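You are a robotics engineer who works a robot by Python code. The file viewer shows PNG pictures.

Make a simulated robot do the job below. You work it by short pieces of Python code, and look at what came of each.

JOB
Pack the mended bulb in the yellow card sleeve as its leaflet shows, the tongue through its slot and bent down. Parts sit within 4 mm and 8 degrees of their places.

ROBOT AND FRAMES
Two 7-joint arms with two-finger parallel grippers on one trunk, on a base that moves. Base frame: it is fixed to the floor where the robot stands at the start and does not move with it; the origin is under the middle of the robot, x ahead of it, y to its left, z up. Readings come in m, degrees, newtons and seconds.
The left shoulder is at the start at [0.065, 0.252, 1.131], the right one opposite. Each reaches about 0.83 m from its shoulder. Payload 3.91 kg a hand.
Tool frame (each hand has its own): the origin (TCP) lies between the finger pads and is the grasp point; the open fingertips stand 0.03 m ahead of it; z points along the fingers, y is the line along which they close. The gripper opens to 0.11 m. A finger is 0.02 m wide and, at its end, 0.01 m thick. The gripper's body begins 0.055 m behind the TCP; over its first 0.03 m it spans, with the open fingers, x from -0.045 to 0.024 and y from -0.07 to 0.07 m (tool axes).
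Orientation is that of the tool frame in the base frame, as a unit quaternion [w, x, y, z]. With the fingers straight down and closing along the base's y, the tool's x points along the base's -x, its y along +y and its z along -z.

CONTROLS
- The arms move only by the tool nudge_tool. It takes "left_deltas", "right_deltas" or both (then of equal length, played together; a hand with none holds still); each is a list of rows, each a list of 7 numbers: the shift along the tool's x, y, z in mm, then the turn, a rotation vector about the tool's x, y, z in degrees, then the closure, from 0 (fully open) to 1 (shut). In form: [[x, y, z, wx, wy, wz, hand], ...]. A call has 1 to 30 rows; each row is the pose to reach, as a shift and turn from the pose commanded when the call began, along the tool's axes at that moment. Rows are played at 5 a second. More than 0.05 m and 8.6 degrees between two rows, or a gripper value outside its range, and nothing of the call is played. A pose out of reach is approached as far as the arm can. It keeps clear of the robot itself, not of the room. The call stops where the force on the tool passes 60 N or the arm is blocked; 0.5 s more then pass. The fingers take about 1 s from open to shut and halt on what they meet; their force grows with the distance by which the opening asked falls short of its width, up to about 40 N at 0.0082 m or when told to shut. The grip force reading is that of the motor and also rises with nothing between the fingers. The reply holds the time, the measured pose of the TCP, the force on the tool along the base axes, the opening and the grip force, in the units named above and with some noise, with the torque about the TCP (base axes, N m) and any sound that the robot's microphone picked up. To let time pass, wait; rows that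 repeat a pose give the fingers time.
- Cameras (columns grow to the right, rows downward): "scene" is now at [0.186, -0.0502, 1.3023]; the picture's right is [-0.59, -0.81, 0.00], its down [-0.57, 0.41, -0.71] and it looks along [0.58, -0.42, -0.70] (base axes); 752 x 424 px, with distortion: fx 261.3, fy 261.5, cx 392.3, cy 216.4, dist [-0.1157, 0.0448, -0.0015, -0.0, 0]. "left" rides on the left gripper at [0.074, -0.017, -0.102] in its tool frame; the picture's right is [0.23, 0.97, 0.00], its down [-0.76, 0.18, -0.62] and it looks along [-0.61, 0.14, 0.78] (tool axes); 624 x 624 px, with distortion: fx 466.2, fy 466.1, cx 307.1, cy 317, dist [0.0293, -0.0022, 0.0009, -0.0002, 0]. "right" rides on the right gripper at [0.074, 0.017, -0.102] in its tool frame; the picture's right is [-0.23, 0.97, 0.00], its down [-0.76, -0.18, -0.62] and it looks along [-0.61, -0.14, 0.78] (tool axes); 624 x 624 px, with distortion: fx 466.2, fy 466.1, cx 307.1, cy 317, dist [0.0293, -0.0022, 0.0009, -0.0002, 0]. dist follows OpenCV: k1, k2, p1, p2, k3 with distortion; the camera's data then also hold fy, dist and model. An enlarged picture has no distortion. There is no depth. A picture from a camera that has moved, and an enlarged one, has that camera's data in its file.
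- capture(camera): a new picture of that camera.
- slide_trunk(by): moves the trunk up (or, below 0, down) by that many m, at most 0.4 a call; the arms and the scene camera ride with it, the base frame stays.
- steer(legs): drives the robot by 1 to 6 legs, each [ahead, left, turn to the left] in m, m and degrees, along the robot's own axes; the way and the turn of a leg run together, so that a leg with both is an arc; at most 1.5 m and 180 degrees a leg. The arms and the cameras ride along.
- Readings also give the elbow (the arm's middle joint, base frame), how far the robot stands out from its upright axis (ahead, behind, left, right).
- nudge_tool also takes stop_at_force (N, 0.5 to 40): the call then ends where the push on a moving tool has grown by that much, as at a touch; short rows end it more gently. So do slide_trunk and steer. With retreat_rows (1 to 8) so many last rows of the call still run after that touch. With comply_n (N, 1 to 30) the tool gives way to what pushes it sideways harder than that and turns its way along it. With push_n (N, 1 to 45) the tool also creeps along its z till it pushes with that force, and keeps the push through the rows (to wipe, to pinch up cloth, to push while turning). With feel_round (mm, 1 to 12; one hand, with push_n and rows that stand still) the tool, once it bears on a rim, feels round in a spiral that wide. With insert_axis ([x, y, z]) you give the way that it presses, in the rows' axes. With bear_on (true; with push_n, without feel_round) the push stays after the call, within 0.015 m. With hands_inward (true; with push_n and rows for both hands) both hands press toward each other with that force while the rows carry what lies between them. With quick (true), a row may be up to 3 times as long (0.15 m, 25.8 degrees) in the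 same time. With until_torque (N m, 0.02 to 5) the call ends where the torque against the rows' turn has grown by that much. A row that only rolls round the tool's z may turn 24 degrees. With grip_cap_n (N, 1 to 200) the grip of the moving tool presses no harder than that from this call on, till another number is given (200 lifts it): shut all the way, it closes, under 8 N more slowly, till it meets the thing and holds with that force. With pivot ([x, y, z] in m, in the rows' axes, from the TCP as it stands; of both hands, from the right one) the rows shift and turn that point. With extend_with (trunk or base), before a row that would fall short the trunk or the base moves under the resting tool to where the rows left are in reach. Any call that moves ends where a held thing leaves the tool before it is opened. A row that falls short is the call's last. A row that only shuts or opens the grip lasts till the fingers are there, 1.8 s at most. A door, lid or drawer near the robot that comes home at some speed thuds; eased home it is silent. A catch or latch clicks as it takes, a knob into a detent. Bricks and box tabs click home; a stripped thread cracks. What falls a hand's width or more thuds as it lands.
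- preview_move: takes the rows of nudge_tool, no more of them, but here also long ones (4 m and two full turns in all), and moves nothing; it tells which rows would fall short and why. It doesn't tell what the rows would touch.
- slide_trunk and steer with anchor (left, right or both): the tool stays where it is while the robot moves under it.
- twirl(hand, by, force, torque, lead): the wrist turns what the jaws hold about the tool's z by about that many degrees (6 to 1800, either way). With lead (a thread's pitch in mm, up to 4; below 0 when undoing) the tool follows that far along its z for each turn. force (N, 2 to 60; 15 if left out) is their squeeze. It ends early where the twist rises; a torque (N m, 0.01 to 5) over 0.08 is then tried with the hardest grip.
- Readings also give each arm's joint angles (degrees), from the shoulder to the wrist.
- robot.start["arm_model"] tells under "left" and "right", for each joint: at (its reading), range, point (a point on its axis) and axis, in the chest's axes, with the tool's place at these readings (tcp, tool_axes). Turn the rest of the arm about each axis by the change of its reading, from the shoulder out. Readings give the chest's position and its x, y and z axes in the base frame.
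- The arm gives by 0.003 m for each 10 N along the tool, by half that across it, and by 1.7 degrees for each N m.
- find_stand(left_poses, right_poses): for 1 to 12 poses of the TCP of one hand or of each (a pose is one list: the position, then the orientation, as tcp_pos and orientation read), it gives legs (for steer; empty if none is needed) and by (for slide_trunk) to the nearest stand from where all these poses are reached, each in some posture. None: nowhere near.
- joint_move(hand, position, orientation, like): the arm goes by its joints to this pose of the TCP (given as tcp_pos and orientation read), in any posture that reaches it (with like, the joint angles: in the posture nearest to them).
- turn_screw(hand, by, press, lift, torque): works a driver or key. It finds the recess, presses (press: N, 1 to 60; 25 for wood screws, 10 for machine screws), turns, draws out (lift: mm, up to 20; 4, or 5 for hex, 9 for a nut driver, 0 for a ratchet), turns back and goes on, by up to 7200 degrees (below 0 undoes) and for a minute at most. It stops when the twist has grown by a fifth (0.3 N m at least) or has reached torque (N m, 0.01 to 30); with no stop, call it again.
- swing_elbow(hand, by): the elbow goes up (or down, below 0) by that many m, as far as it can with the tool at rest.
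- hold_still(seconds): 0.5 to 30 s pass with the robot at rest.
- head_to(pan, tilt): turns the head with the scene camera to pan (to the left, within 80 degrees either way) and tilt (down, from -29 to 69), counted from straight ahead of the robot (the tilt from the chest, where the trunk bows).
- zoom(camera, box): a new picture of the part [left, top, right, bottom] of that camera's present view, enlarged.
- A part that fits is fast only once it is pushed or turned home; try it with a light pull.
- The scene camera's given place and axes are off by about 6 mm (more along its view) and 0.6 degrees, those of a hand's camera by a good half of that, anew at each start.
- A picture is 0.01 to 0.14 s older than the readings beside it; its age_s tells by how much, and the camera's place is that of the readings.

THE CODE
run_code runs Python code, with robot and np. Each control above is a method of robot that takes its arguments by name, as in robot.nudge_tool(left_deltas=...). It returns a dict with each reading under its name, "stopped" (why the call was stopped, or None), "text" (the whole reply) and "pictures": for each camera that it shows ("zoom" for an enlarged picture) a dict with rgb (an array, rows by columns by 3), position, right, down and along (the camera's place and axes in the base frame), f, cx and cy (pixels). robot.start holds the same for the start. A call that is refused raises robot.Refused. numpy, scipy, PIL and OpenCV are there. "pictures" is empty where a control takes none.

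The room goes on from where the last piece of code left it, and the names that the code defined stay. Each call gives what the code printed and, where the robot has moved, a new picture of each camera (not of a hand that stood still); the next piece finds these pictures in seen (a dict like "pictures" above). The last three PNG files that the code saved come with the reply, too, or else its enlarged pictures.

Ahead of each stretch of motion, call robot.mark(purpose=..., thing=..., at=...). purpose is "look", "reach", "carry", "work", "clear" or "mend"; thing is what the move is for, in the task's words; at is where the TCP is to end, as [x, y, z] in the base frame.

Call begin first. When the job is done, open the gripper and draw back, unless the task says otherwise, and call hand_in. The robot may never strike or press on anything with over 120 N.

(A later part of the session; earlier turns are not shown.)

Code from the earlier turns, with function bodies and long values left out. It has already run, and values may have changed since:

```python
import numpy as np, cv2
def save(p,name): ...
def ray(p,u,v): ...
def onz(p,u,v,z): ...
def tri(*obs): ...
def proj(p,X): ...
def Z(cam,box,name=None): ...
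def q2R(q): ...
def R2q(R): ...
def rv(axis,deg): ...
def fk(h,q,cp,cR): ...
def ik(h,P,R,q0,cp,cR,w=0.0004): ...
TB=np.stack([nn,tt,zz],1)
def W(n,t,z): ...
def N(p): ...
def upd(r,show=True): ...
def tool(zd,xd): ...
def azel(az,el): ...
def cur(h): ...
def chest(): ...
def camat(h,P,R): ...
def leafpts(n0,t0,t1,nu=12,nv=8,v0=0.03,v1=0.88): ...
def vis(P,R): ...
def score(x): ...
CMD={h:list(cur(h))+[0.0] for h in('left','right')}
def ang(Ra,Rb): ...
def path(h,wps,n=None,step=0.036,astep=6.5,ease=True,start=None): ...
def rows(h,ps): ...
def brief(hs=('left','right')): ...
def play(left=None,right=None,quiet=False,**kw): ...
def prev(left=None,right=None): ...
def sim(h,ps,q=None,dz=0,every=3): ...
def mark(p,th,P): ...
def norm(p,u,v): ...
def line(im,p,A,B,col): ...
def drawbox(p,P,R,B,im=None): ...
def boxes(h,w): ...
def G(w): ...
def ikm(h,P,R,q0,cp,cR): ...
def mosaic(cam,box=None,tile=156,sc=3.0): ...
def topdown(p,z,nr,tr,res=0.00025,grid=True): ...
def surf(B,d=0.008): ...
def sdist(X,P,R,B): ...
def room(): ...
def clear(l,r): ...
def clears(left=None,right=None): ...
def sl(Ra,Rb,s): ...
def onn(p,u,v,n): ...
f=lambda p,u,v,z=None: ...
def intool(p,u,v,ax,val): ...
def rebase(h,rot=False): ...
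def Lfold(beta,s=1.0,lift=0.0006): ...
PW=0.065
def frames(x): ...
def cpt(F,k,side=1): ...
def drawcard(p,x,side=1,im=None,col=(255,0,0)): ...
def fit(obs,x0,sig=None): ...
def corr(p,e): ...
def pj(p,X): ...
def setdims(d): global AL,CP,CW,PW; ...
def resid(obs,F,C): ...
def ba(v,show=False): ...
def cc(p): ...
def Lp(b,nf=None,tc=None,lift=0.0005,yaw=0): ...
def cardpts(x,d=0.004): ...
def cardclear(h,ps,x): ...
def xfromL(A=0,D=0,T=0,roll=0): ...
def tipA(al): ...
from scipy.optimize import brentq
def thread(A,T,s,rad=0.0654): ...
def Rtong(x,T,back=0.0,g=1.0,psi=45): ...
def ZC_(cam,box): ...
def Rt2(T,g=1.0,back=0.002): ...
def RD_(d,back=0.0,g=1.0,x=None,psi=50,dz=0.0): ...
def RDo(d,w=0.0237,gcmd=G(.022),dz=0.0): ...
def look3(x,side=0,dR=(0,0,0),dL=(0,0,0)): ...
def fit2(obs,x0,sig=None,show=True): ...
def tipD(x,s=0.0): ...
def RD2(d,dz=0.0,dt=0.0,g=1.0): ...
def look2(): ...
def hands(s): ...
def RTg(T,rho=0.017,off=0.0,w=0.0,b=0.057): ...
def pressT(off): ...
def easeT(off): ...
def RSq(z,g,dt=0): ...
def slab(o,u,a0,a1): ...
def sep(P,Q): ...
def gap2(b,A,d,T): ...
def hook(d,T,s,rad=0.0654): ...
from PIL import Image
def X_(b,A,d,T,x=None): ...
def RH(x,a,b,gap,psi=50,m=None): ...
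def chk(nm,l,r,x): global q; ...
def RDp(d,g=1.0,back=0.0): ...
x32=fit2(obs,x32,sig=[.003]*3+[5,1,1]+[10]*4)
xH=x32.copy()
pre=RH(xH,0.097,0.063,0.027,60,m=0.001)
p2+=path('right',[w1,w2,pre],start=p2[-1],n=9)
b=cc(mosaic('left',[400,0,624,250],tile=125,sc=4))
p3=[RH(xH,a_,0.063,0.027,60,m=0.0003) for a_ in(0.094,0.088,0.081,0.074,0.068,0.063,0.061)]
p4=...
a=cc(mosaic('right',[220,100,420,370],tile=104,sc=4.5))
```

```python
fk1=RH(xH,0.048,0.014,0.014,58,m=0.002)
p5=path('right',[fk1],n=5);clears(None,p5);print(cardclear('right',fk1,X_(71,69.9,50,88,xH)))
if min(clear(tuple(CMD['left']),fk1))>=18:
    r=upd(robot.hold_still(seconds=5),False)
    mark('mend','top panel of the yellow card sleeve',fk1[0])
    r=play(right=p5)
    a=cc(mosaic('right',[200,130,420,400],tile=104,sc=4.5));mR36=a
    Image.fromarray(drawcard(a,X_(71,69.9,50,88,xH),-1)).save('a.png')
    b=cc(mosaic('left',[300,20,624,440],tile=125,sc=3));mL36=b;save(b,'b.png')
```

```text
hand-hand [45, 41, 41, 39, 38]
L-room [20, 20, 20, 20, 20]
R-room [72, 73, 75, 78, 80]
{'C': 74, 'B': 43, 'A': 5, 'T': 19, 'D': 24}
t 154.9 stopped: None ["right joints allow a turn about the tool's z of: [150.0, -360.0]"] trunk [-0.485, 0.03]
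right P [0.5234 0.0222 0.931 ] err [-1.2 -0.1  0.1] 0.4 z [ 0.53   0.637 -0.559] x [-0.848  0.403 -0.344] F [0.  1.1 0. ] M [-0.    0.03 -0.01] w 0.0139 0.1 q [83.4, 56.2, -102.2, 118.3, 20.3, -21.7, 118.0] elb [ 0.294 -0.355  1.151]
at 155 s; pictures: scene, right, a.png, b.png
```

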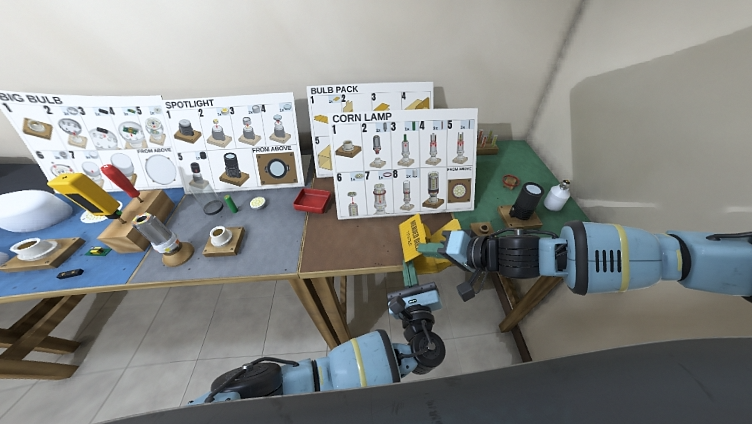

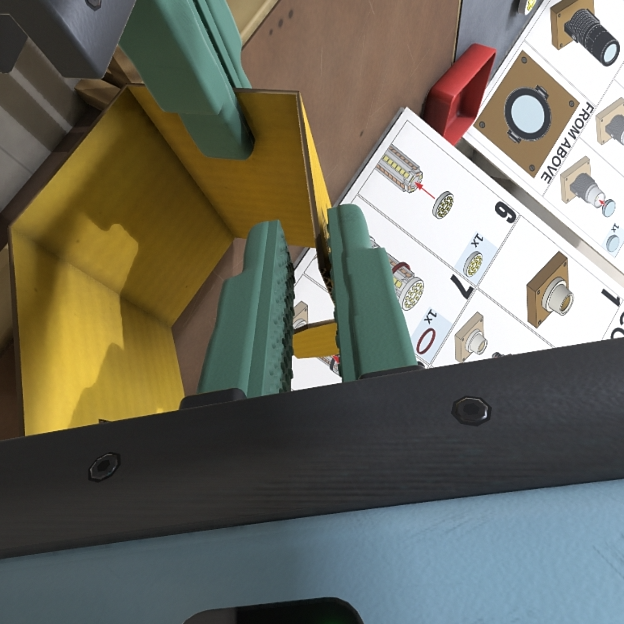

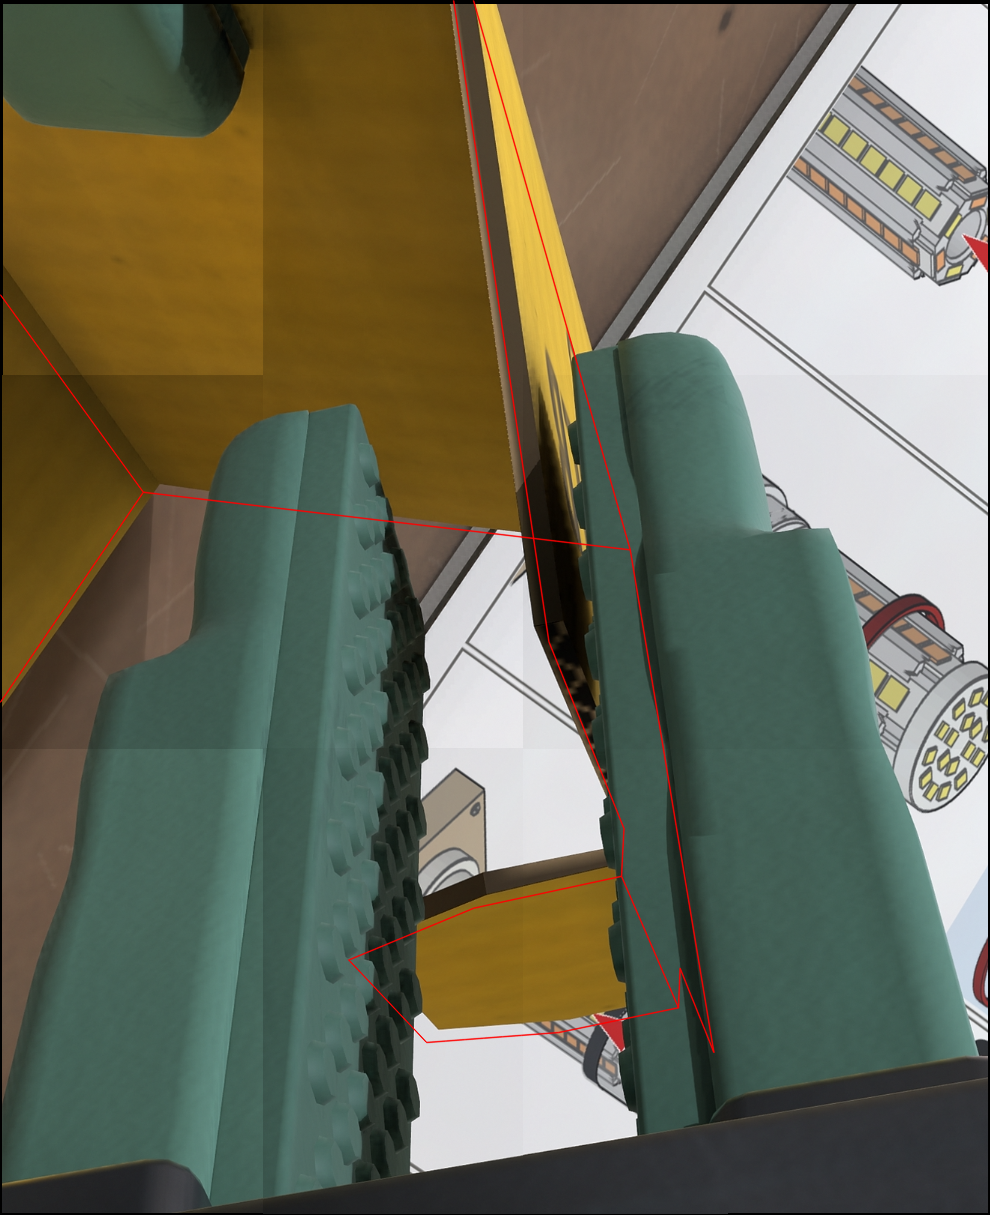

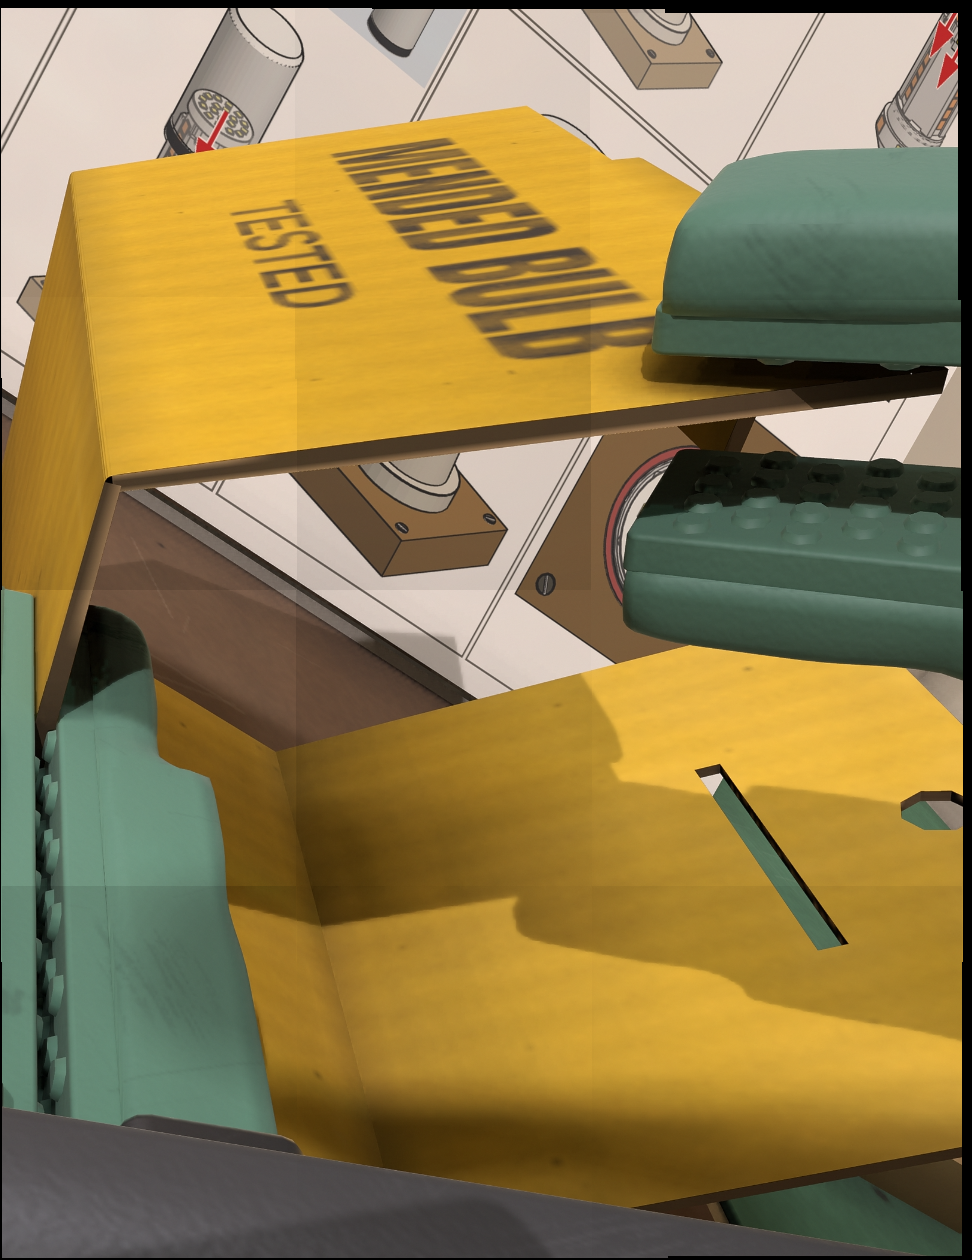

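```python
w=cc(mosaic('right',[0,60,340,440],tile=156,sc=3));mR36b=w;save(w,'a.png')
obs=[(mL36,'c1f',(112,483),0),(mL36,'af',(947,369),-1),(mL36,'af',(941,392),1),(mL36,'c1b',(71,172),-1),(mL36,'ab',(526,106),-1),(mL36,'c3b',(276,751),1),(mL36,'s4',(694,770),1),(mL36,'s1',(848,943),1),(mL36,('c3f','fr'),(636,1207),1),(mL36,('c3f','fr'),(960,1147),1),
(mR36,'af',(535,629),1),(mR36,'c2b',(160,485),1),(mR36,('c1b','c2b'),(515,531),1),(mR36,('c1f','af'),(451,10),1),(mR36,'tf2',(486,894),-1),(mR36,'tf2',(484,872),1),(mR36,'tb',(438,1029),-1),(mR36,('tcf','tf2'),(604,851),1),(mR36,('tcf','tf2'),(606,873),-1),(mR36,('tcb','tb2'),(615,1013),-1),(mR36,('tb','tb2'),(530,1022),-1),(mR36,('tf','tf2'),(424,897),1)]
x36=fit2(obs,X_(71,69.9,50,88,x32),sig=[.003]*3+[5,1,1]+[10]*4)
```

```text
fit [0.5264 0.0579 0.8227] [-0.4 -0.2  0.3 70.1 69.6 50.2 89.1] res [-0.3  0.2  0.3  0.5  0.4 -0.6 -0.7 -0.   0.6  0.4 -0.4 -0.1  0.6  0.5
 -0.4  0.   0.6  0.3  1.   0.3  0.4  0.6 -0.  -0.3 -0.3 -0.3 -0.6  1.2
 -0.2 -0.7 -0.1 -1.4 -0.3 -0.3 -0.4]
at 155 s; pictures: a.png
```

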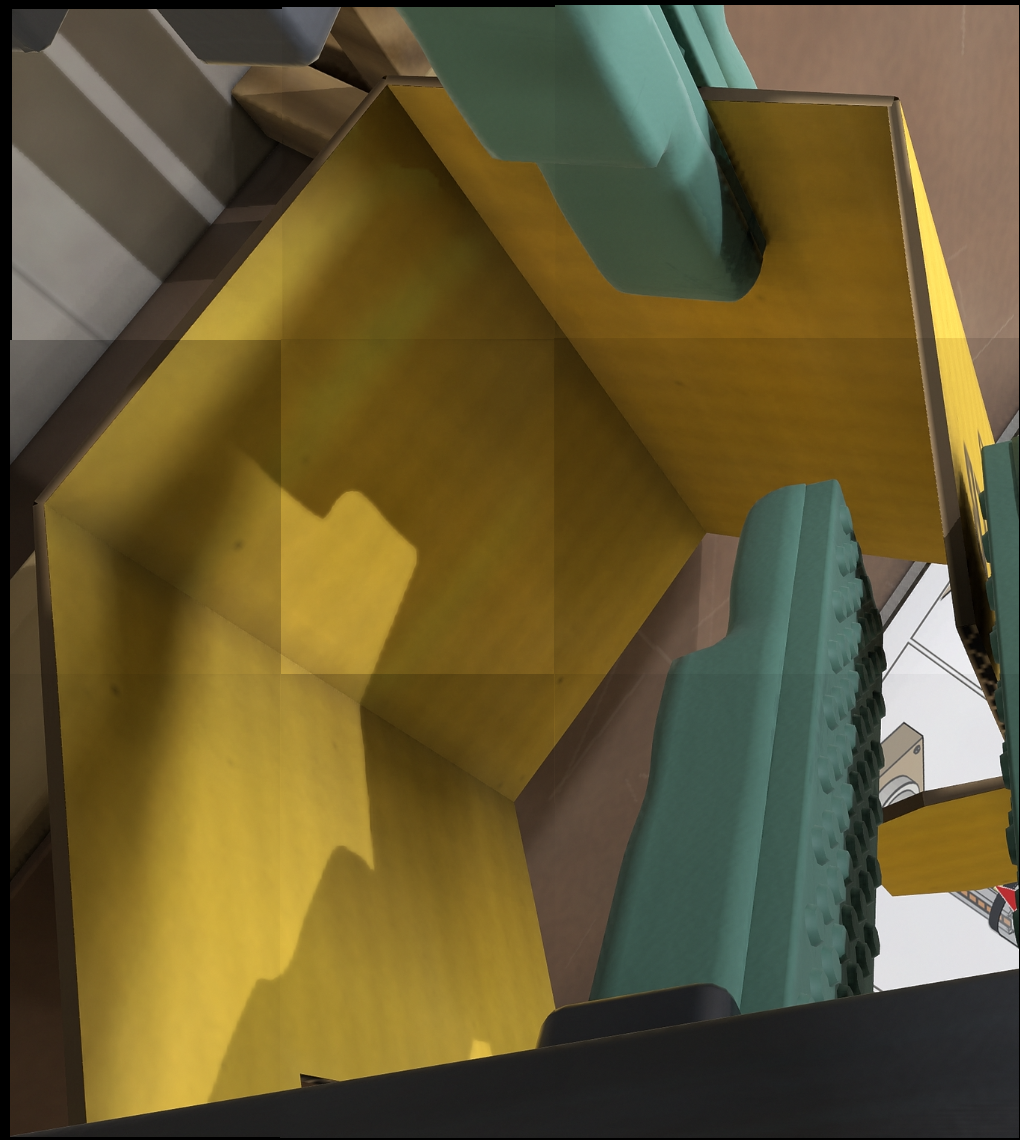

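```python
xK=np.array([0.5263,0.0572,0.8232,0,0,0,70,69.6,50.5,89])
for d in(50.5,48,46):
    print(d,[np.round(hook(d,89,s,rad),1).tolist() for s,rad in((0,.070),(0,.0654),(.006,.0654),(.012,.0654),(.018,.0654),(.024,.0654))])
def RF(x,ab,a,b,gap=0.014,psi=55,low=0.0):
    """fork under the top panel's front edge: jaws' plane at absolute angle ab; lower pad touches where it leaves the panel"""
    o,R=frames(x)['A'];o=TB@o;R=TB@R;bb,uA,mA=R.T
    Rj=TB@rv([1,0,0],ab);u,mm=Rj[:,1],Rj[:,2]
    c,s=np.cos(np.radians(psi)),np.sin(np.radians(psi))
    ax=a+b*s/c+0.01/c
    ac=min(ax,0.0644);Cp=o+uA*ac+mA*0.0008
    z=bb*c-u*s;xx=-bb*s-u*c;Rt=np.stack([xx,np.cross(z,xx),z],1)
    return (Cp+bb*b+u*(a-ac)+mm*(low-gap/2)-0.03*z,Rt,G(gap))
x=X_(125,42,48,89,xK)
for ab in(140,148,156):
  for psi in(45,52,58):
    for a_,b_ in((0.048,0.008),(0.04,0.007),(0.032,0.007)):
        ps=RF(x,ab,a_,b_,0.016,psi);print(ab,psi,a_,clear(Lp(125),ps),cardclear('right',ps,x))
```

```text
50.5 [[125.3, 34.6], [122.4, 41.8], [124.3, 43.6], [125.7, 46.3], [126.7, 49.8], [127.1, 54.2]]
48 [[127.9, 32.3], [124.7, 39.8], [126.6, 41.6], [128.1, 44.1], [129.1, 47.5], [129.5, 51.9]]
46 [[129.9, 30.4], [126.5, 38.3], [128.5, 39.9], [130.0, 42.3], [131.0, 45.7], [131.4, 50.1]]
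140 45 0.048 [ 5 15 54] {'C': 50, 'B': 34, 'A': 1, 'T': 22, 'D': 5}
140 45 0.04 [ 2 15 51] {'C': 44, 'B': 26, 'A': 1, 'T': 27, 'D': 7}
140 45 0.032 [-2 15 50] {'C': 40, 'B': 19, 'A': 1, 'T': 32, 'D': 11}
140 52 0.048 [14 15 55] {'C': 51, 'B': 35, 'A': 1, 'T': 22, 'D': 3}
140 52 0.04 [ 9 15 50] {'C': 44, 'B': 27, 'A': 0, 'T': 26, 'D': 4}
140 52 0.032 [ 2 15 49] {'C': 39, 'B': 19, 'A': 0, 'T': 31, 'D': 8}
140 58 0.048 [25 15 55] {'C': 52, 'B': 36, 'A': 1, 'T': 22, 'D': 2}
140 58 0.04 [18 15 50] {'C': 45, 'B': 28, 'A': 1, 'T': 26, 'D': 3}
140 58 0.032 [12 15 46] {'C': 38, 'B': 20, 'A': -1, 'T': 30, 'D': 5}
148 45 0.048 [ 9 15 55] {'C': 51, 'B': 37, 'A': 1, 'T': 23, 'D': 5}
148 45 0.04 [ 5 15 53] {'C': 45, 'B': 29, 'A': 1, 'T': 28, 'D': 7}
148 45 0.032 [ 1 15 51] {'C': 42, 'B': 22, 'A': 1, 'T': 33, 'D': 10}
148 52 0.048 [19 15 56] {'C': 51, 'B': 38, 'A': 1, 'T': 23, 'D': 1}
148 52 0.04 [14 15 52] {'C': 45, 'B': 30, 'A': 1, 'T': 28, 'D': 4}
148 52 0.032 [ 7 15 50] {'C': 41, 'B': 22, 'A': 1, 'T': 33, 'D': 8}
148 58 0.048 [32 15 55] {'C': 52, 'B': 39, 'A': 1, 'T': 23, 'D': 0}
148 58 0.04 [25 15 52] {'C': 46, 'B': 31, 'A': 1, 'T': 27, 'D': 2}
148 58 0.032 [18 15 48] {'C': 40, 'B': 23, 'A': 0, 'T': 32, 'D': 5}
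156 45 0.048 [13 15 57] {'C': 52, 'B': 40, 'A': 1, 'T': 24, 'D': 4}
156 45 0.04 [ 8 15 55] {'C': 47, 'B': 32, 'A': 1, 'T': 29, 'D': 7}
156 45 0.032 [ 4 15 53] {'C': 44, 'B': 24, 'A': 1, 'T': 34, 'D': 10}
156 52 0.048 [25 15 57] {'C': 52, 'B': 41, 'A': 1, 'T': 23, 'D': 1}
156 52 0.04 [19 15 54] {'C': 47, 'B': 33, 'A': 1, 'T': 29, 'D': 4}
156 52 0.032 [13 15 52] {'C': 44, 'B': 25, 'A': 1, 'T': 34, 'D': 8}
156 58 0.048 [39 15 56] {'C': 53, 'B': 41, 'A': 1, 'T': 23, 'D': -1}
156 58 0.04 [32 15 53] {'C': 47, 'B': 34, 'A': 1, 'T': 28, 'D': 2}
156 58 0.032 [24 15 51] {'C': 43, 'B': 26, 'A': 0, 'T': 33, 'D': 5}
at 155 s; pictures: none, as the robot has not moved
```

```python
def thread(A,T,s,rad=0.0654):
    def pt(b):
        F=frames([0,0,0,0,0,0,b,A,0,T])
        X=F['T'][0]+F['T'][1]@[0,0.024-s,0] if s<=0.024 else F['T'][0]+F['A'][1]@[0,0.024-s,0]
        return X-[0,-PW,0]
    b=brentq(lambda b:np.linalg.norm(pt(b))-rad,60,160);X=pt(b);d=np.degrees(np.arctan2(X[2],-X[1]))
    return b,d,b+A+T-270+d
for A in(35,40,44,48,52):
    print(A,[np.round(thread(A,89,s),1).tolist() for s in(-.004,0,.006,.012,.018,.024)])
for b_,d_ in((115,55),(120,53),(125,48),(130,44),(135,41),(140,37)):
    print(b_,d_,[ (clear(Lp(b_),RD_(d_,x=xK,psi=psi)).tolist()) for psi in(50,58,65)],cardclear('right',RD_(d_,x=xK,psi=58),X_(b_,44,d_,89,xK)),cardclear('left',Lp(b_),X_(b_,44,d_,89,xK)))
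prev([Lp(b_) for b_ in(90,110,120,130,135,140)],None)
for b_,A_ in((70,69.6),(80,55),(90,42),(100,32),(105,30),(105,15)):
    x=X_(b_,A_,50.5,89,xK);ps=RF(x,b_+A_,0.048,0.014,0.014,58);print(b_,A_,clear(Lp(b_),ps),cardclear('right',ps,x))
```

```text
35 [[128.2, 42.4, 24.6], [130.4, 41.7, 26.1], [134.1, 39.9, 28.0], [138.2, 37.3, 29.4], [142.7, 33.6, 30.3], [147.9, 28.6, 30.5]]
40 [[122.1, 49.2, 30.3], [124.5, 48.2, 31.7], [128.4, 46.1, 33.5], [132.6, 43.3, 34.9], [137.2, 39.5, 35.7], [142.3, 34.6, 35.9]]
44 [[117.3, 54.3, 34.7], [119.9, 53.2, 36.1], [123.9, 50.9, 37.8], [128.2, 47.9, 39.1], [132.9, 44.1, 39.9], [138.0, 39.2, 40.2]]
48 [[112.7, 59.3, 39.0], [115.3, 58.1, 40.3], [119.4, 55.6, 42.0], [123.9, 52.5, 43.3], [128.6, 48.5, 44.1], [133.7, 43.7, 44.4]]
52 [[108.0, 64.2, 43.3], [110.8, 62.8, 44.6], [115.0, 60.2, 46.2], [119.5, 56.9, 47.5], [124.3, 52.9, 48.3], [129.4, 48.1, 48.5]]
115 55 [[45, 19, 61], [57, 19, 63], [70, 19, 64]] {'C': 78, 'B': 75, 'A': 19, 'T': 17, 'D': 0} {'C': 14, 'B': -1, 'A': 21, 'T': 78, 'D': 45}
120 53 [[38, 17, 60], [51, 17, 61], [66, 17, 62]] {'C': 78, 'B': 72, 'A': 11, 'T': 16, 'D': 0} {'C': 12, 'B': -1, 'A': 21, 'T': 78, 'D': 42}
125 48 [[37, 15, 55], [53, 15, 56], [68, 15, 57]] {'C': 78, 'B': 73, 'A': 9, 'T': 18, 'D': 0} {'C': 10, 'B': -1, 'A': 22, 'T': 78, 'D': 39}
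130 44 [[35, 13, 51], [52, 13, 52], [69, 13, 53]] {'C': 78, 'B': 73, 'A': 9, 'T': 19, 'D': 0} {'C': 8, 'B': -1, 'A': 22, 'T': 78, 'D': 36}
135 41 [[32, 11, 48], [51, 11, 49], [69, 11, 50]] {'C': 78, 'B': 72, 'A': 13, 'T': 21, 'D': 0} {'C': 6, 'B': -1, 'A': 22, 'T': 78, 'D': 32}
140 37 [[31, 10, 44], [52, 10, 45], [70, 10, 45]] {'C': 78, 'B': 72, 'A': 16, 'T': 24, 'D': 0} {'C': 4, 'B': -1, 'A': 22, 'T': 78, 'D': 28}
every row is in reach
70 69.6 [40 20 85] {'C': 81, 'B': 43, 'A': 1, 'T': 19, 'D': 33}
80 55 [46 23 91] {'C': 87, 'B': 43, 'A': 1, 'T': 19, 'D': 44}
90 42 [48 25 94] {'C': 90, 'B': 43, 'A': 1, 'T': 19, 'D': 51}
100 32 [40 23 93] {'C': 89, 'B': 43, 'A': 1, 'T': 19, 'D': 51}
105 30 [39 22 90] {'C': 86, 'B': 43, 'A': 1, 'T': 19, 'D': 47}
105 15 [31 22 99] {'C': 95, 'B': 43, 'A': 1, 'T': 19, 'D': 72}
at 155 s; pictures: scene
```

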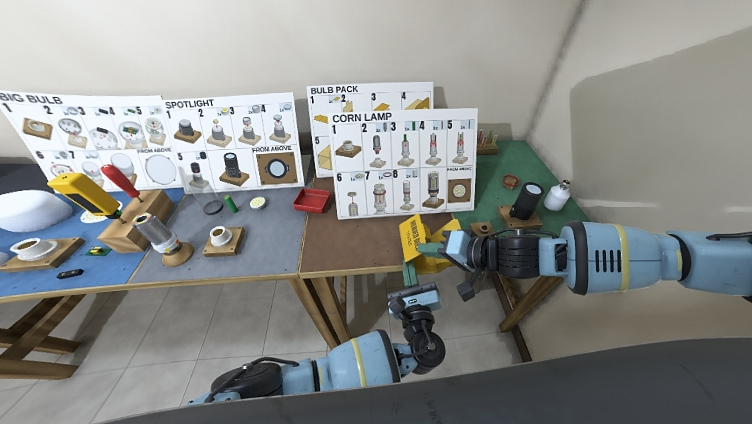

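```python
seq=[(71,69),(75,61),(81,52),(88,43),(95,35),(101,29),(104,26.5),(105,26),(105,26)]
Ls=[Lp(b_) for b_,A_ in seq];Rs=[RF(X_(b_,A_,50.5,89,xK),0.5*(b_+A_+139),0.048,0.014,0.014,58,low=0.004 if i==0 else -0.0005) for i,(b_,A_) in enumerate(seq)]
e=RH(X_(105,46,50.5,89,xK),0.052,0.010,0.036,57,m=0)
Rs+=path('right',[e],start=Rs[-1],n=4);clears(Ls,Rs);print(cardclear('right',e,X_(105,46,50.5,89,xK)))
mark('mend','top panel of the yellow card sleeve',e[0])
r=play(left=Ls,right=Rs)
b=cc(mosaic('left',[290,0,624,400],tile=125,sc=3));mL37=b
x37=xfromL(A=46,D=50,T=89);x37[:3]+=[0,0.0005,-0.001]
Image.fromarray(drawcard(b,x37,-1)).save('b.png')
```

```text
hand-hand [39, 44, 47, 51, 45, 41, 39, 39, 39, 40, 44, 51, 51]
L-room [20, 22, 23, 24, 24, 23, 22, 22, 22, 22, 22, 22, 22]
R-room [83, 90, 93, 95, 96, 95, 94, 93, 93, 89, 81, 72, 68]
{'C': 61, 'B': 50, 'A': 18, 'T': 21, 'D': 13}
t 157.8 stopped: None ["left joints allow a turn about the tool's z of: [100.0, -150.0]", "right joints allow a turn about the tool's z of: [120.0, -360.0]"] trunk [-0.485, 0.03]
left P [0.5214 0.0492 0.855 ] err [-0.4 -0.2 -0.4] 0.3 z [1.    0.001 0.005] x [-0.005 -0.257  0.966] F [-0.7 -0.2  0.3] M [-0.07 -0.02 -0.01] w 0.0006 39.9 q [47.3, -8.0, -91.6, 64.8, -58.0, -81.4, -89.5] elb [0.268 0.331 0.956]
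right P [ 0.5197 -0.0271  0.9226] err [-0.3  0.1 -1. ] 0.4 z [ 0.54   0.735 -0.41 ] x [-0.842  0.47  -0.265] F [-0.2 -0.5 -0.1] M [-0.    0.01  0.01] w 0.0357 0.1 q [67.9, 64.6, -89.6, 113.6, 16.8, -2.3, 118.3] elb [ 0.236 -0.384  1.129]
at 158 s; pictures: scene, right, left, b.png
```

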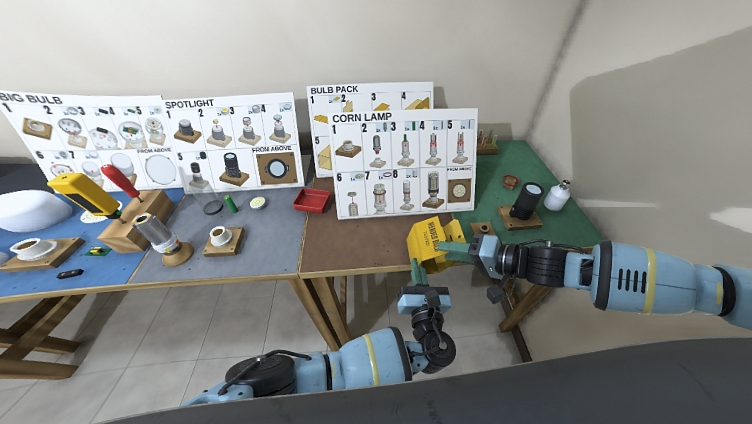

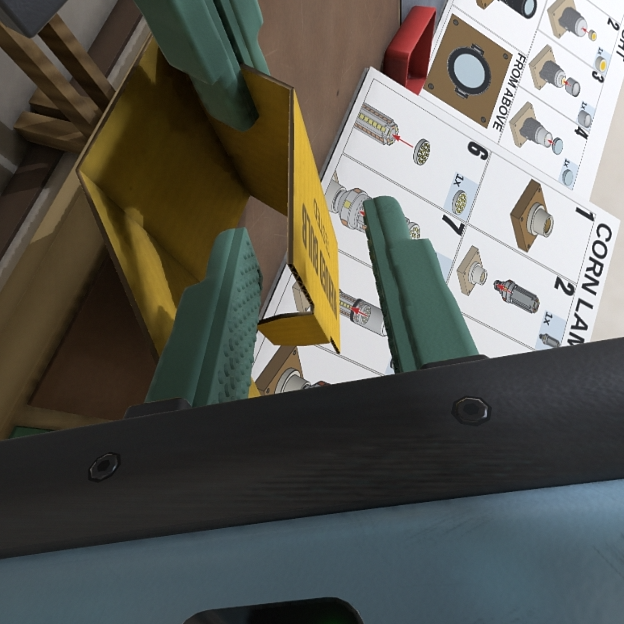

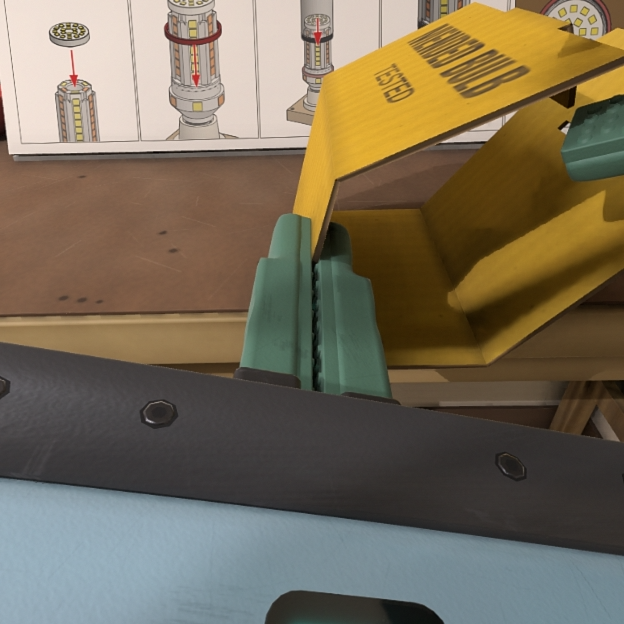

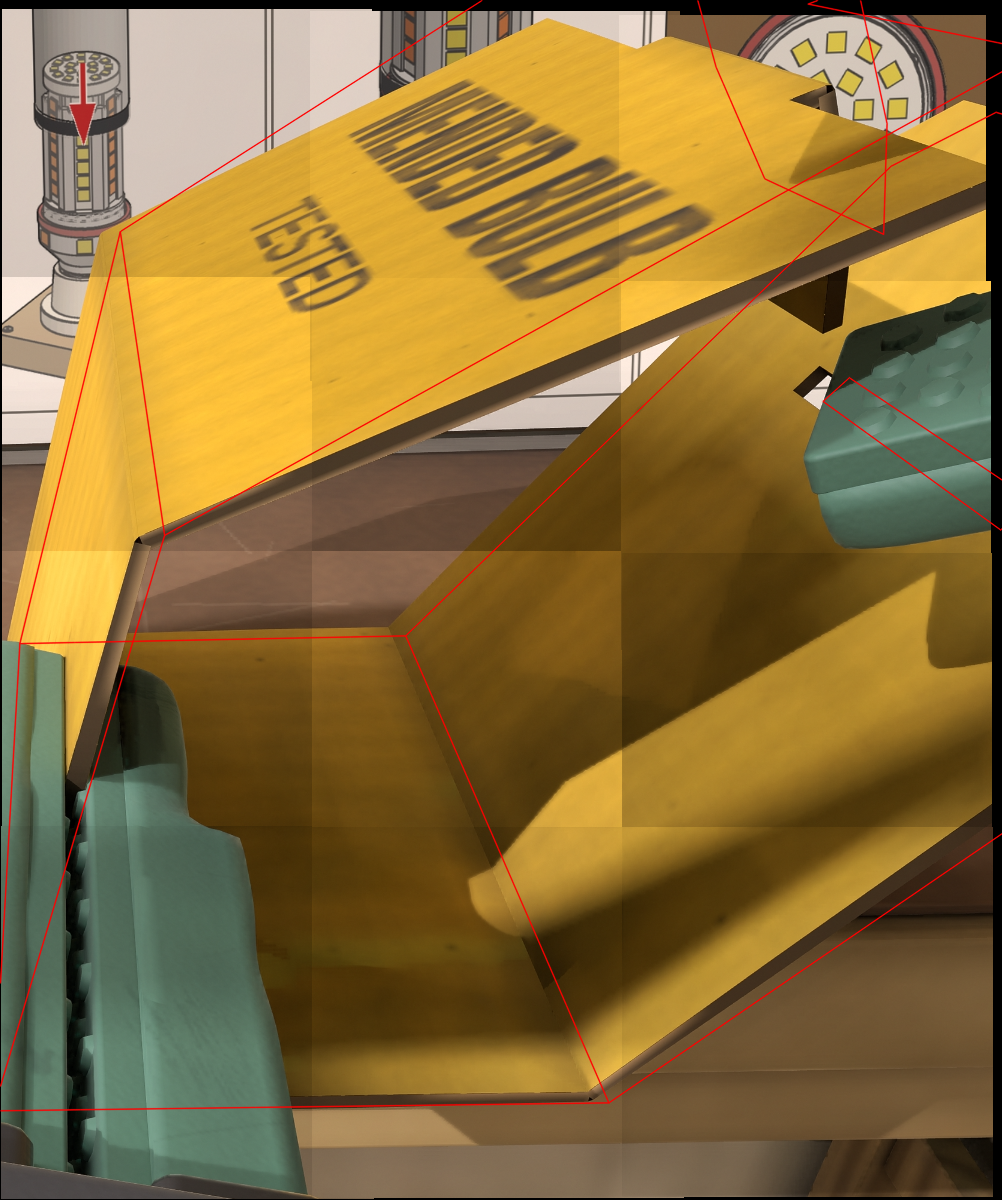

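```python
a=cc(mosaic('right',[60,20,400,380],tile=125,sc=3));mR37=a;save(a,'a.png')
obsL37=[(mL37,'c1f',(142,543),0),(mL37,('c1f','af'),(985,181),-1),(mL37,('c1f','af'),(985,209),1),(mL37,'c1b',(101,231),-1),(mL37,'ab',(547,18),-1),(mL37,'c3b',(389,627),1),(mL37,'c3f',(591,1096),0),(mL37,'s4',(793,391),1),(mL37,'s3',(820,366),1),(mL37,('c3f','fr'),(990,805),1),(mL37,('c2f','c3f'),(295,1102),0),(mL37,'trf',(790,99),-1),(mL37,'tcf',(826,94),0),(mL37,'tf',(842,324),-1),(mL37,'tf',(823,334),1)]
x37=fit2(obsL37,X_(105,54,50,89,x36),sig=[.003]*3+[5,1,1]+[10]*4)
```

```text
fit [0.5267 0.0592 0.8218] [  0.   -0.4   0.3 103.9  53.9  50.9  87.2] res [ 0.2  0.1 -0.8  1.2 -1.   0.2  0.3 -0.4  0.3  0.2 -0.1  0.1  0.4 -0.2
 -0.3  0.3  0.2  0.5 -0.3  0.5  0.3 -0.3 -0.5  1.   0.8 -0.3]
at 158 s; pictures: a.png
```

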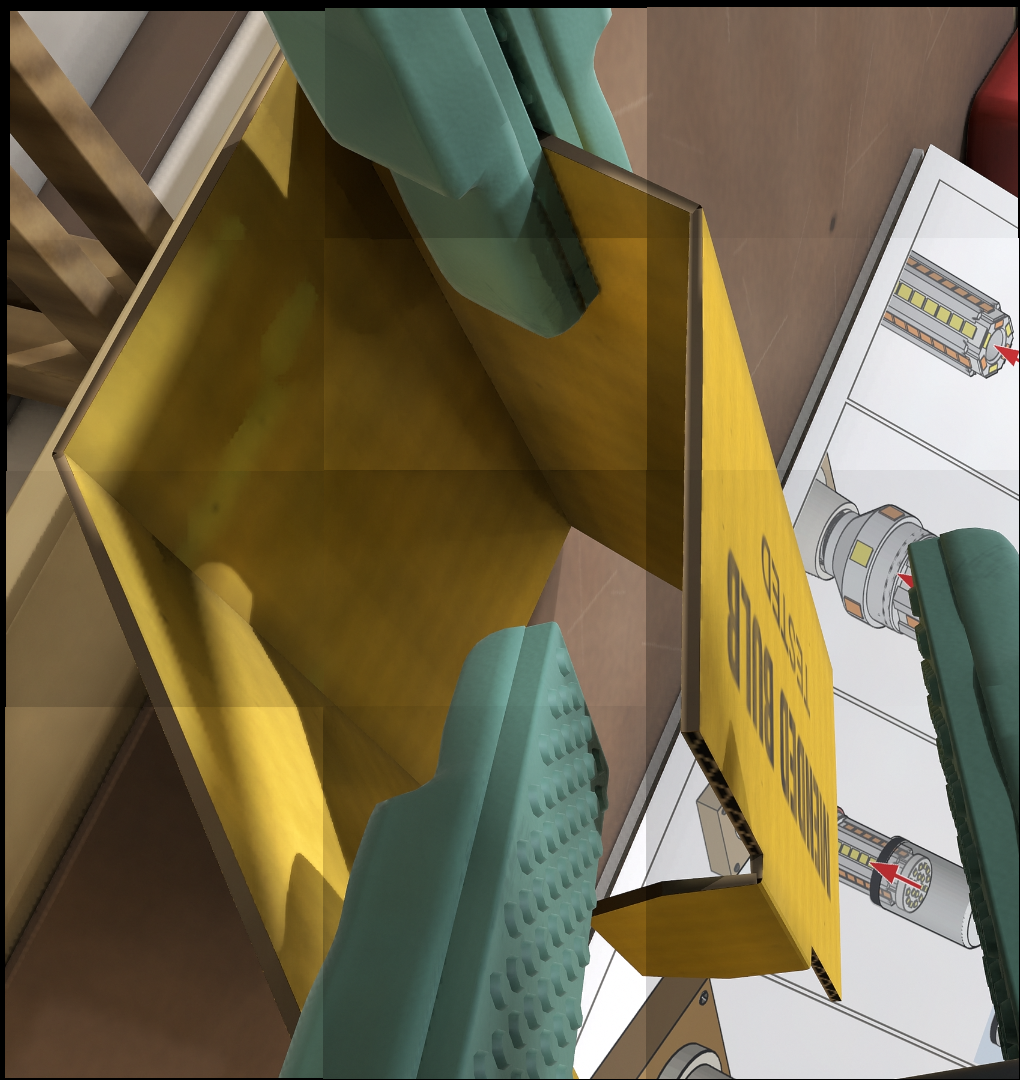

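```python
def RDq(d,g=1.0,back=0.0,dz=0.0,dt=0.0):
    P,R,g=RD_(d,g=g,x=xK,back=back,psi=57);return (P+W(0.002,dt,0.0008+dz),R,g)
top=RF(X_(105,14,50.5,89,xK),130,0.048,0.014,0.016,58,low=-0.0005)
mid=RF(X_(105,34,50.5,89,xK),140,0.049,0.013,0.022,58)
Rs=path('right',[mid,top],n=6)+[top]
w1=RH(X_(105,33,50.5,89,xK),0.066,0.004,0.026,57,m=0)
w2=RDq(54,g=G(0.028),back=0.031)
end=RDq(50.7,g=G(0.018))
Rs+=path('right',[w1,w2,end],start=top,n=10)
clears(None,Rs)
for ps in Rs[7:]: print(np.round(N(ps[0]),3),cardclear('right',ps,X_(104,44,50.7,89,xK)))
prev(None,Rs)
```

```text
hand-hand [51, 47, 43, 39, 36, 35, 35, 37, 43, 52, 65, 78, 85, 88, 87, 85, 83]
L-room [22, 22, 22, 22, 22, 22, 22, 22, 22, 22, 22, 22, 22, 22, 22, 22, 22]
R-room [72, 80, 88, 94, 98, 100, 100, 99, 97, 95, 94, 93, 90, 84, 73, 60, 53]
[0.523 0.004 0.953] {'C': 94, 'B': 44, 'A': 10, 'T': 23, 'D': 59}
[ 0.519 -0.007  0.95 ] {'C': 91, 'B': 49, 'A': 2, 'T': 20, 'D': 56}
[ 0.515 -0.021  0.948] {'C': 88, 'B': 58, 'A': -2, 'T': 23, 'D': 42}
[ 0.512 -0.039  0.946] {'C': 89, 'B': 69, 'A': 15, 'T': 30, 'D': 30}
[ 0.509 -0.058  0.945] {'C': 95, 'B': 81, 'A': 20, 'T': 38, 'D': 17}
[ 0.508 -0.075  0.942] {'C': 103, 'B': 92, 'A': 29, 'T': 45, 'D': 7}
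[ 0.511 -0.085  0.936] {'C': 106, 'B': 98, 'A': 36, 'T': 48, 'D': 9}
[ 0.517 -0.086  0.926] {'C': 99, 'B': 96, 'A': 37, 'T': 41, 'D': 9}
[ 0.525 -0.081  0.914] {'C': 86, 'B': 89, 'A': 37, 'T': 28, 'D': 9}
[ 0.529 -0.077  0.908] {'C': 79, 'B': 84, 'A': 38, 'T': 22, 'D': 8}
every row is in reach
at 158 s; pictures: scene
```

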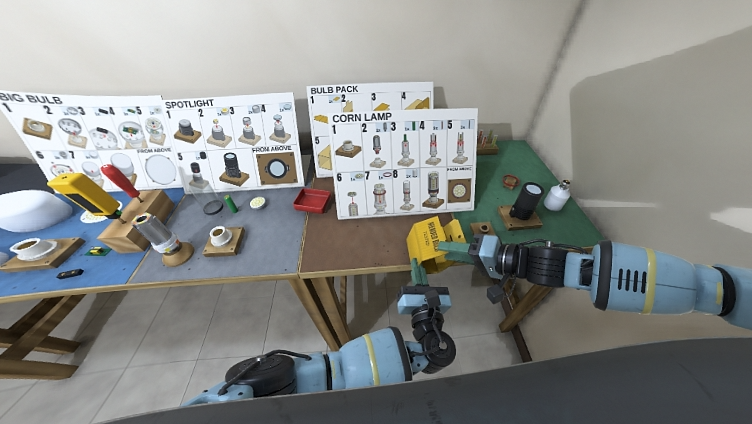

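```python
mark('mend','top panel and slotted panel of the yellow card sleeve',end[0])
r=play(right=Rs)
b=cc(mosaic('left',[290,0,624,400],tile=125,sc=3));mL38=b;save(b,'b.png')
a=cc(mosaic('right',[240,0,560,330],tile=125,sc=3));mR38=a;save(a,'a.png')
```

```text
t 162.0 stopped: None ["right joints allow a turn about the tool's z of: [170.0, -340.0]"] trunk [-0.485, 0.03]
right P [ 0.5285 -0.0747  0.9061] err [-1.   1.8 -1.6] 0.3 z [ 0.54   0.531 -0.652] x [-0.841  0.344 -0.417] F [-0.8 -0.2 -0.1] M [ 0.02 -0.02 -0.02] w 0.0166 0.0 q [96.2, 64.5, -118.6, 115.2, 27.7, -15.0, 106.1] elb [ 0.264 -0.383  1.195]
at 162 s; pictures: scene, right, b.png, a.png
```

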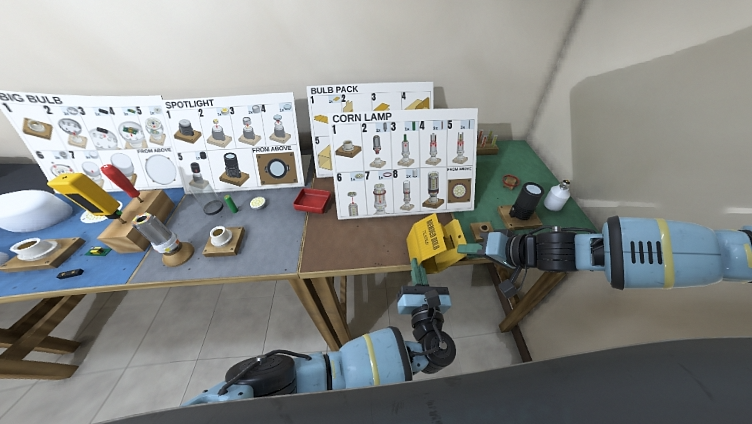

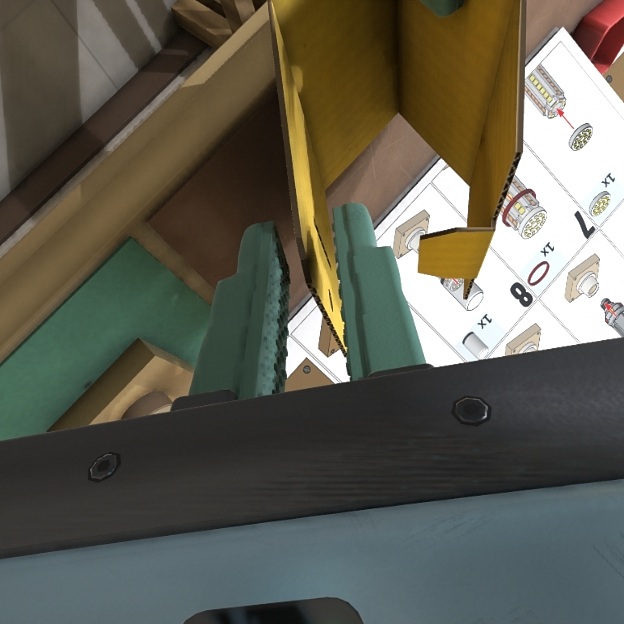

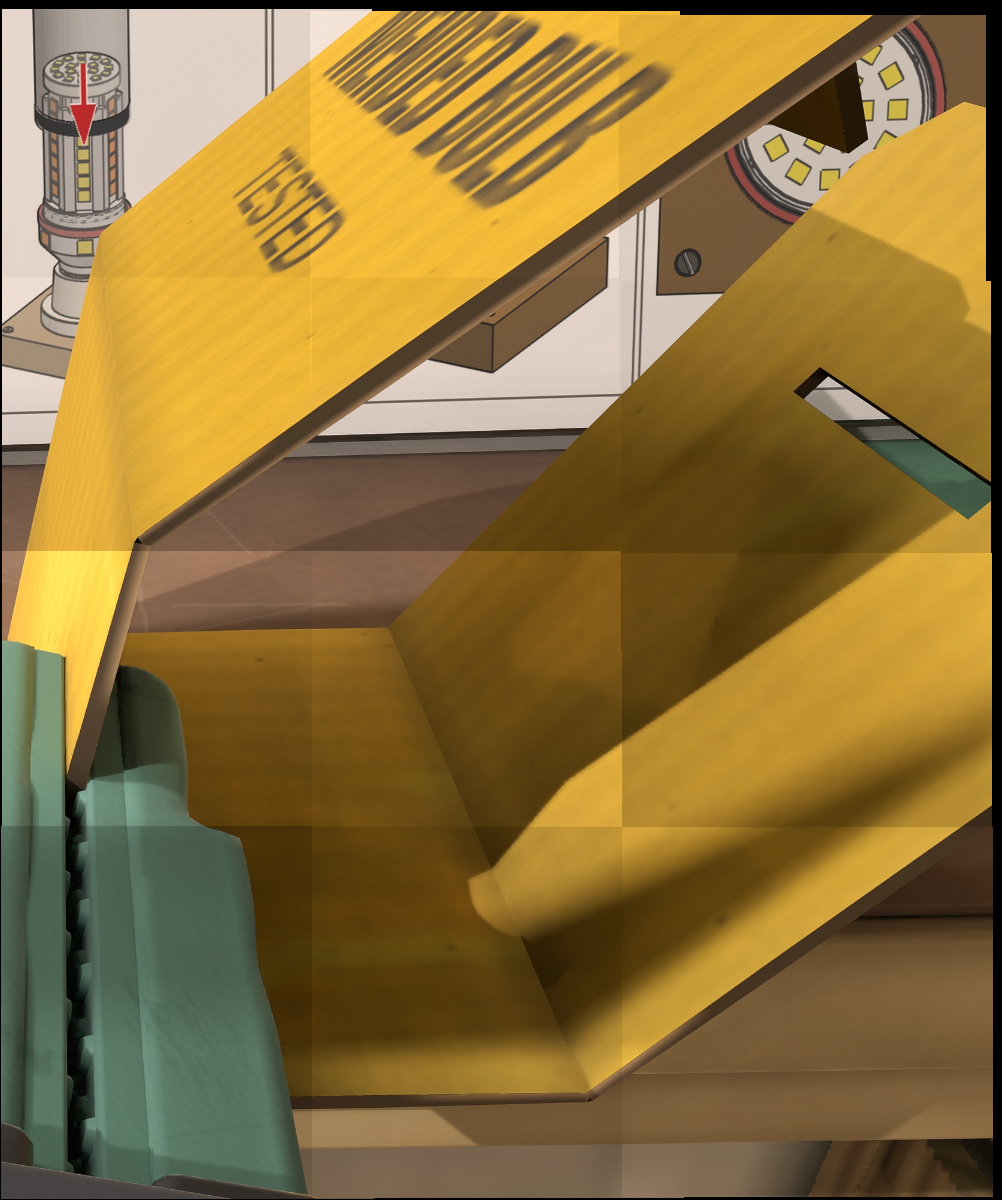

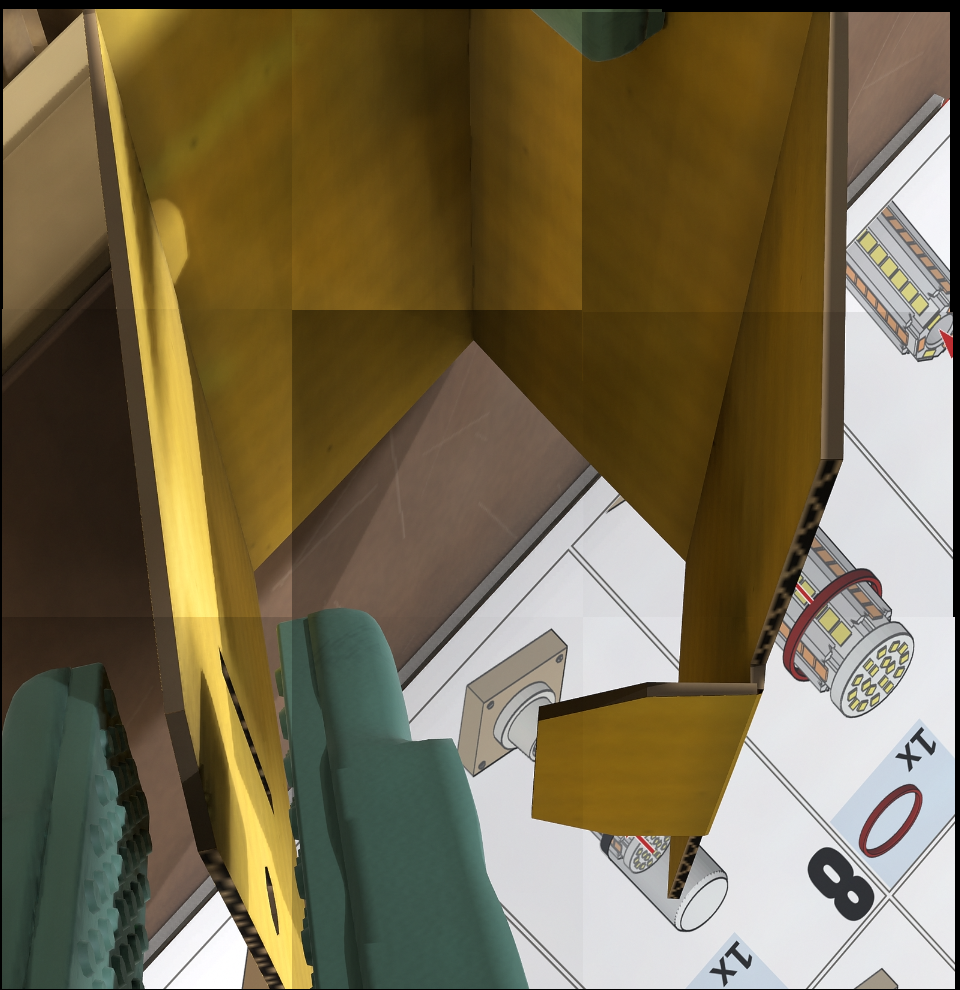

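```python
obs=[(mL38,'c1f',(142,543),0),(mL38,('c1f','af'),(872,16),-1),(mL38,('c1f','af'),(917,16),1),(mL38,'c1b',(101,231),-1),(mL38,('c1b','ab'),(372,11),-1),(mL38,'c3b',(389,627),1),(mL38,'c3f',(591,1096),0),(mL38,'s4',(793,392),1),(mL38,'s3',(820,367),1),(mL38,'s2',(968,519),1),(mL38,'br2',(965,101),1),(mL38,('c3f','fr'),(990,806),1),(mL38,('c2f','c3f'),(295,1102),0),(mL38,'tf',(868,139),-1),(mL38,'tf',(849,154),1),
(mR38,'c2b',(473,340),1),(mR38,'c1b',(686,563),1),(mR38,'c3b',(255,569),1),(mR38,'af',(821,459),1),(mR38,'af',(842,459),-1),(mR38,'ab',(669,897),1),(mR38,'tf',(538,721),-1),(mR38,'tf',(540,707),1),(mR38,'tb',(531,818),-1),(mR38,'tf2',(646,697),-1),(mR38,'tcf',(757,695),-1),(mR38,'tcb',(708,835),-1),(mR38,'fr',(185,711),1),(mR38,'fr2',(218,849),1),(mR38,('c3f','fr'),(96,14),1),(mR38,'s2',(220,647),1),(mR38,'s3',(274,814),1)]
x38=fit2(obs,X_(104,42,50,89,x37),sig=[.003]*3+[5,1,1]+[10]*4)
print(tipD(x38))
A0,T0=x38[7],x38[9]
for s in(-.01,-.006,-.003,0,.003,.006,.012,.018,.024): 
    b_,d_,rel=thread(A0,T0,s);print(s,round(b_,1),round(d_,1),round(rel,1),round(gap2(b_,A0,d_,T0),2))
```

```text
fit [0.5261 0.0579 0.8218] [  0.   -0.2   0.4 104.2  40.5  50.4  87.3] res [ 0.4  0.  -0.6  0.6 -1.1  0.9  0.1 -0.4  0.1 -0.7 -0.1  0.8 -0.1  0.2
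  0.4 -0.2 -0.4 -0.   0.1  0.1  0.5 -0.1  0.7  1.  -0.7  0.4  0.6  0.2
 -1.2 -0.4  1.2  0.5  0.8 -0.4  0.8  0.5  0.2 -0.  -0.6 -0.9  0.5  0.2
 -0.6  0.7 -1.2  0.8 -0.7 -1.2  0.4  0.2 -0.4  0.1 -0.2 -0.2 -0.7 -0.4
  0.4  0.9]
[ 12.   37.2 102.3]
-0.01 119.2 48.7 25.6 7.87
-0.006 121.3 48.3 27.3 4.16
-0.003 122.9 47.9 28.6 1.45
0 124.7 47.3 29.7 0.45
0.003 126.5 46.5 30.7 0.42
0.006 128.4 45.5 31.6 0.4
0.012 132.4 43.0 33.2 0.35
0.018 136.9 39.6 34.2 0.32
0.024 141.8 35.2 34.7 -0.28
at 162 s; pictures: none, as the robot has not moved
```

```python
Rs=[RDq(50.5,g=G(0.009)),RDq(50.3),RDq(50),RDq(49.5),RDq(48.8),RDq(48.0),RDq(47.4),RDq(47.2)]
Ls=[Lp(b_,lift=0.0008) for b_ in(106,108.5,112,115.5,119,121.7,123.3,123.8)]
mark('mend','tongue through the slot of the yellow card sleeve',Rs[-1][0])
r=play(left=Ls,right=Rs,grip_cap_n=30)
b=cc(mosaic('left',[400,0,624,200],tile=104,sc=5));mL39=b;save(b,'b.png')
a=cc(mosaic('right',[260,0,480,300],tile=110,sc=4));mR39=a;save(a,'a.png')
```

```text
t 163.9 stopped: None ["left joints allow a turn about the tool's z of: [80.0, -100.0]", "right joints allow a turn about the tool's z of: [170.0, -360.0]"] trunk [-0.485, 0.03]
left P [0.5215 0.0401 0.8515] err [-0.3  0.5  0.3] 0.4 z [1.    0.003 0.005] x [-0.002 -0.553  0.833] F [ 1.4 -0.6  0.7] M [-0.09  0.   -0.02] w 0.0006 39.6 q [49.2, -10.5, -95.1, 61.2, -54.8, -82.9, -105.8] elb [0.274 0.318 0.967]
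right P [ 0.5291 -0.0835  0.9021] err [-0.3 -2.  -1.3] 0.4 z [ 0.541  0.575 -0.614] x [-0.841  0.367 -0.397] F [-0.3  1.3  1.6] M [0.18 0.07 0.12] w 0.0013 40.6 q [92.8, 65.9, -116.2, 113.2, 26.4, -9.7, 107.1] elb [ 0.255 -0.387  1.187]
at 164 s; pictures: scene, right, left, b.png, a.png
```

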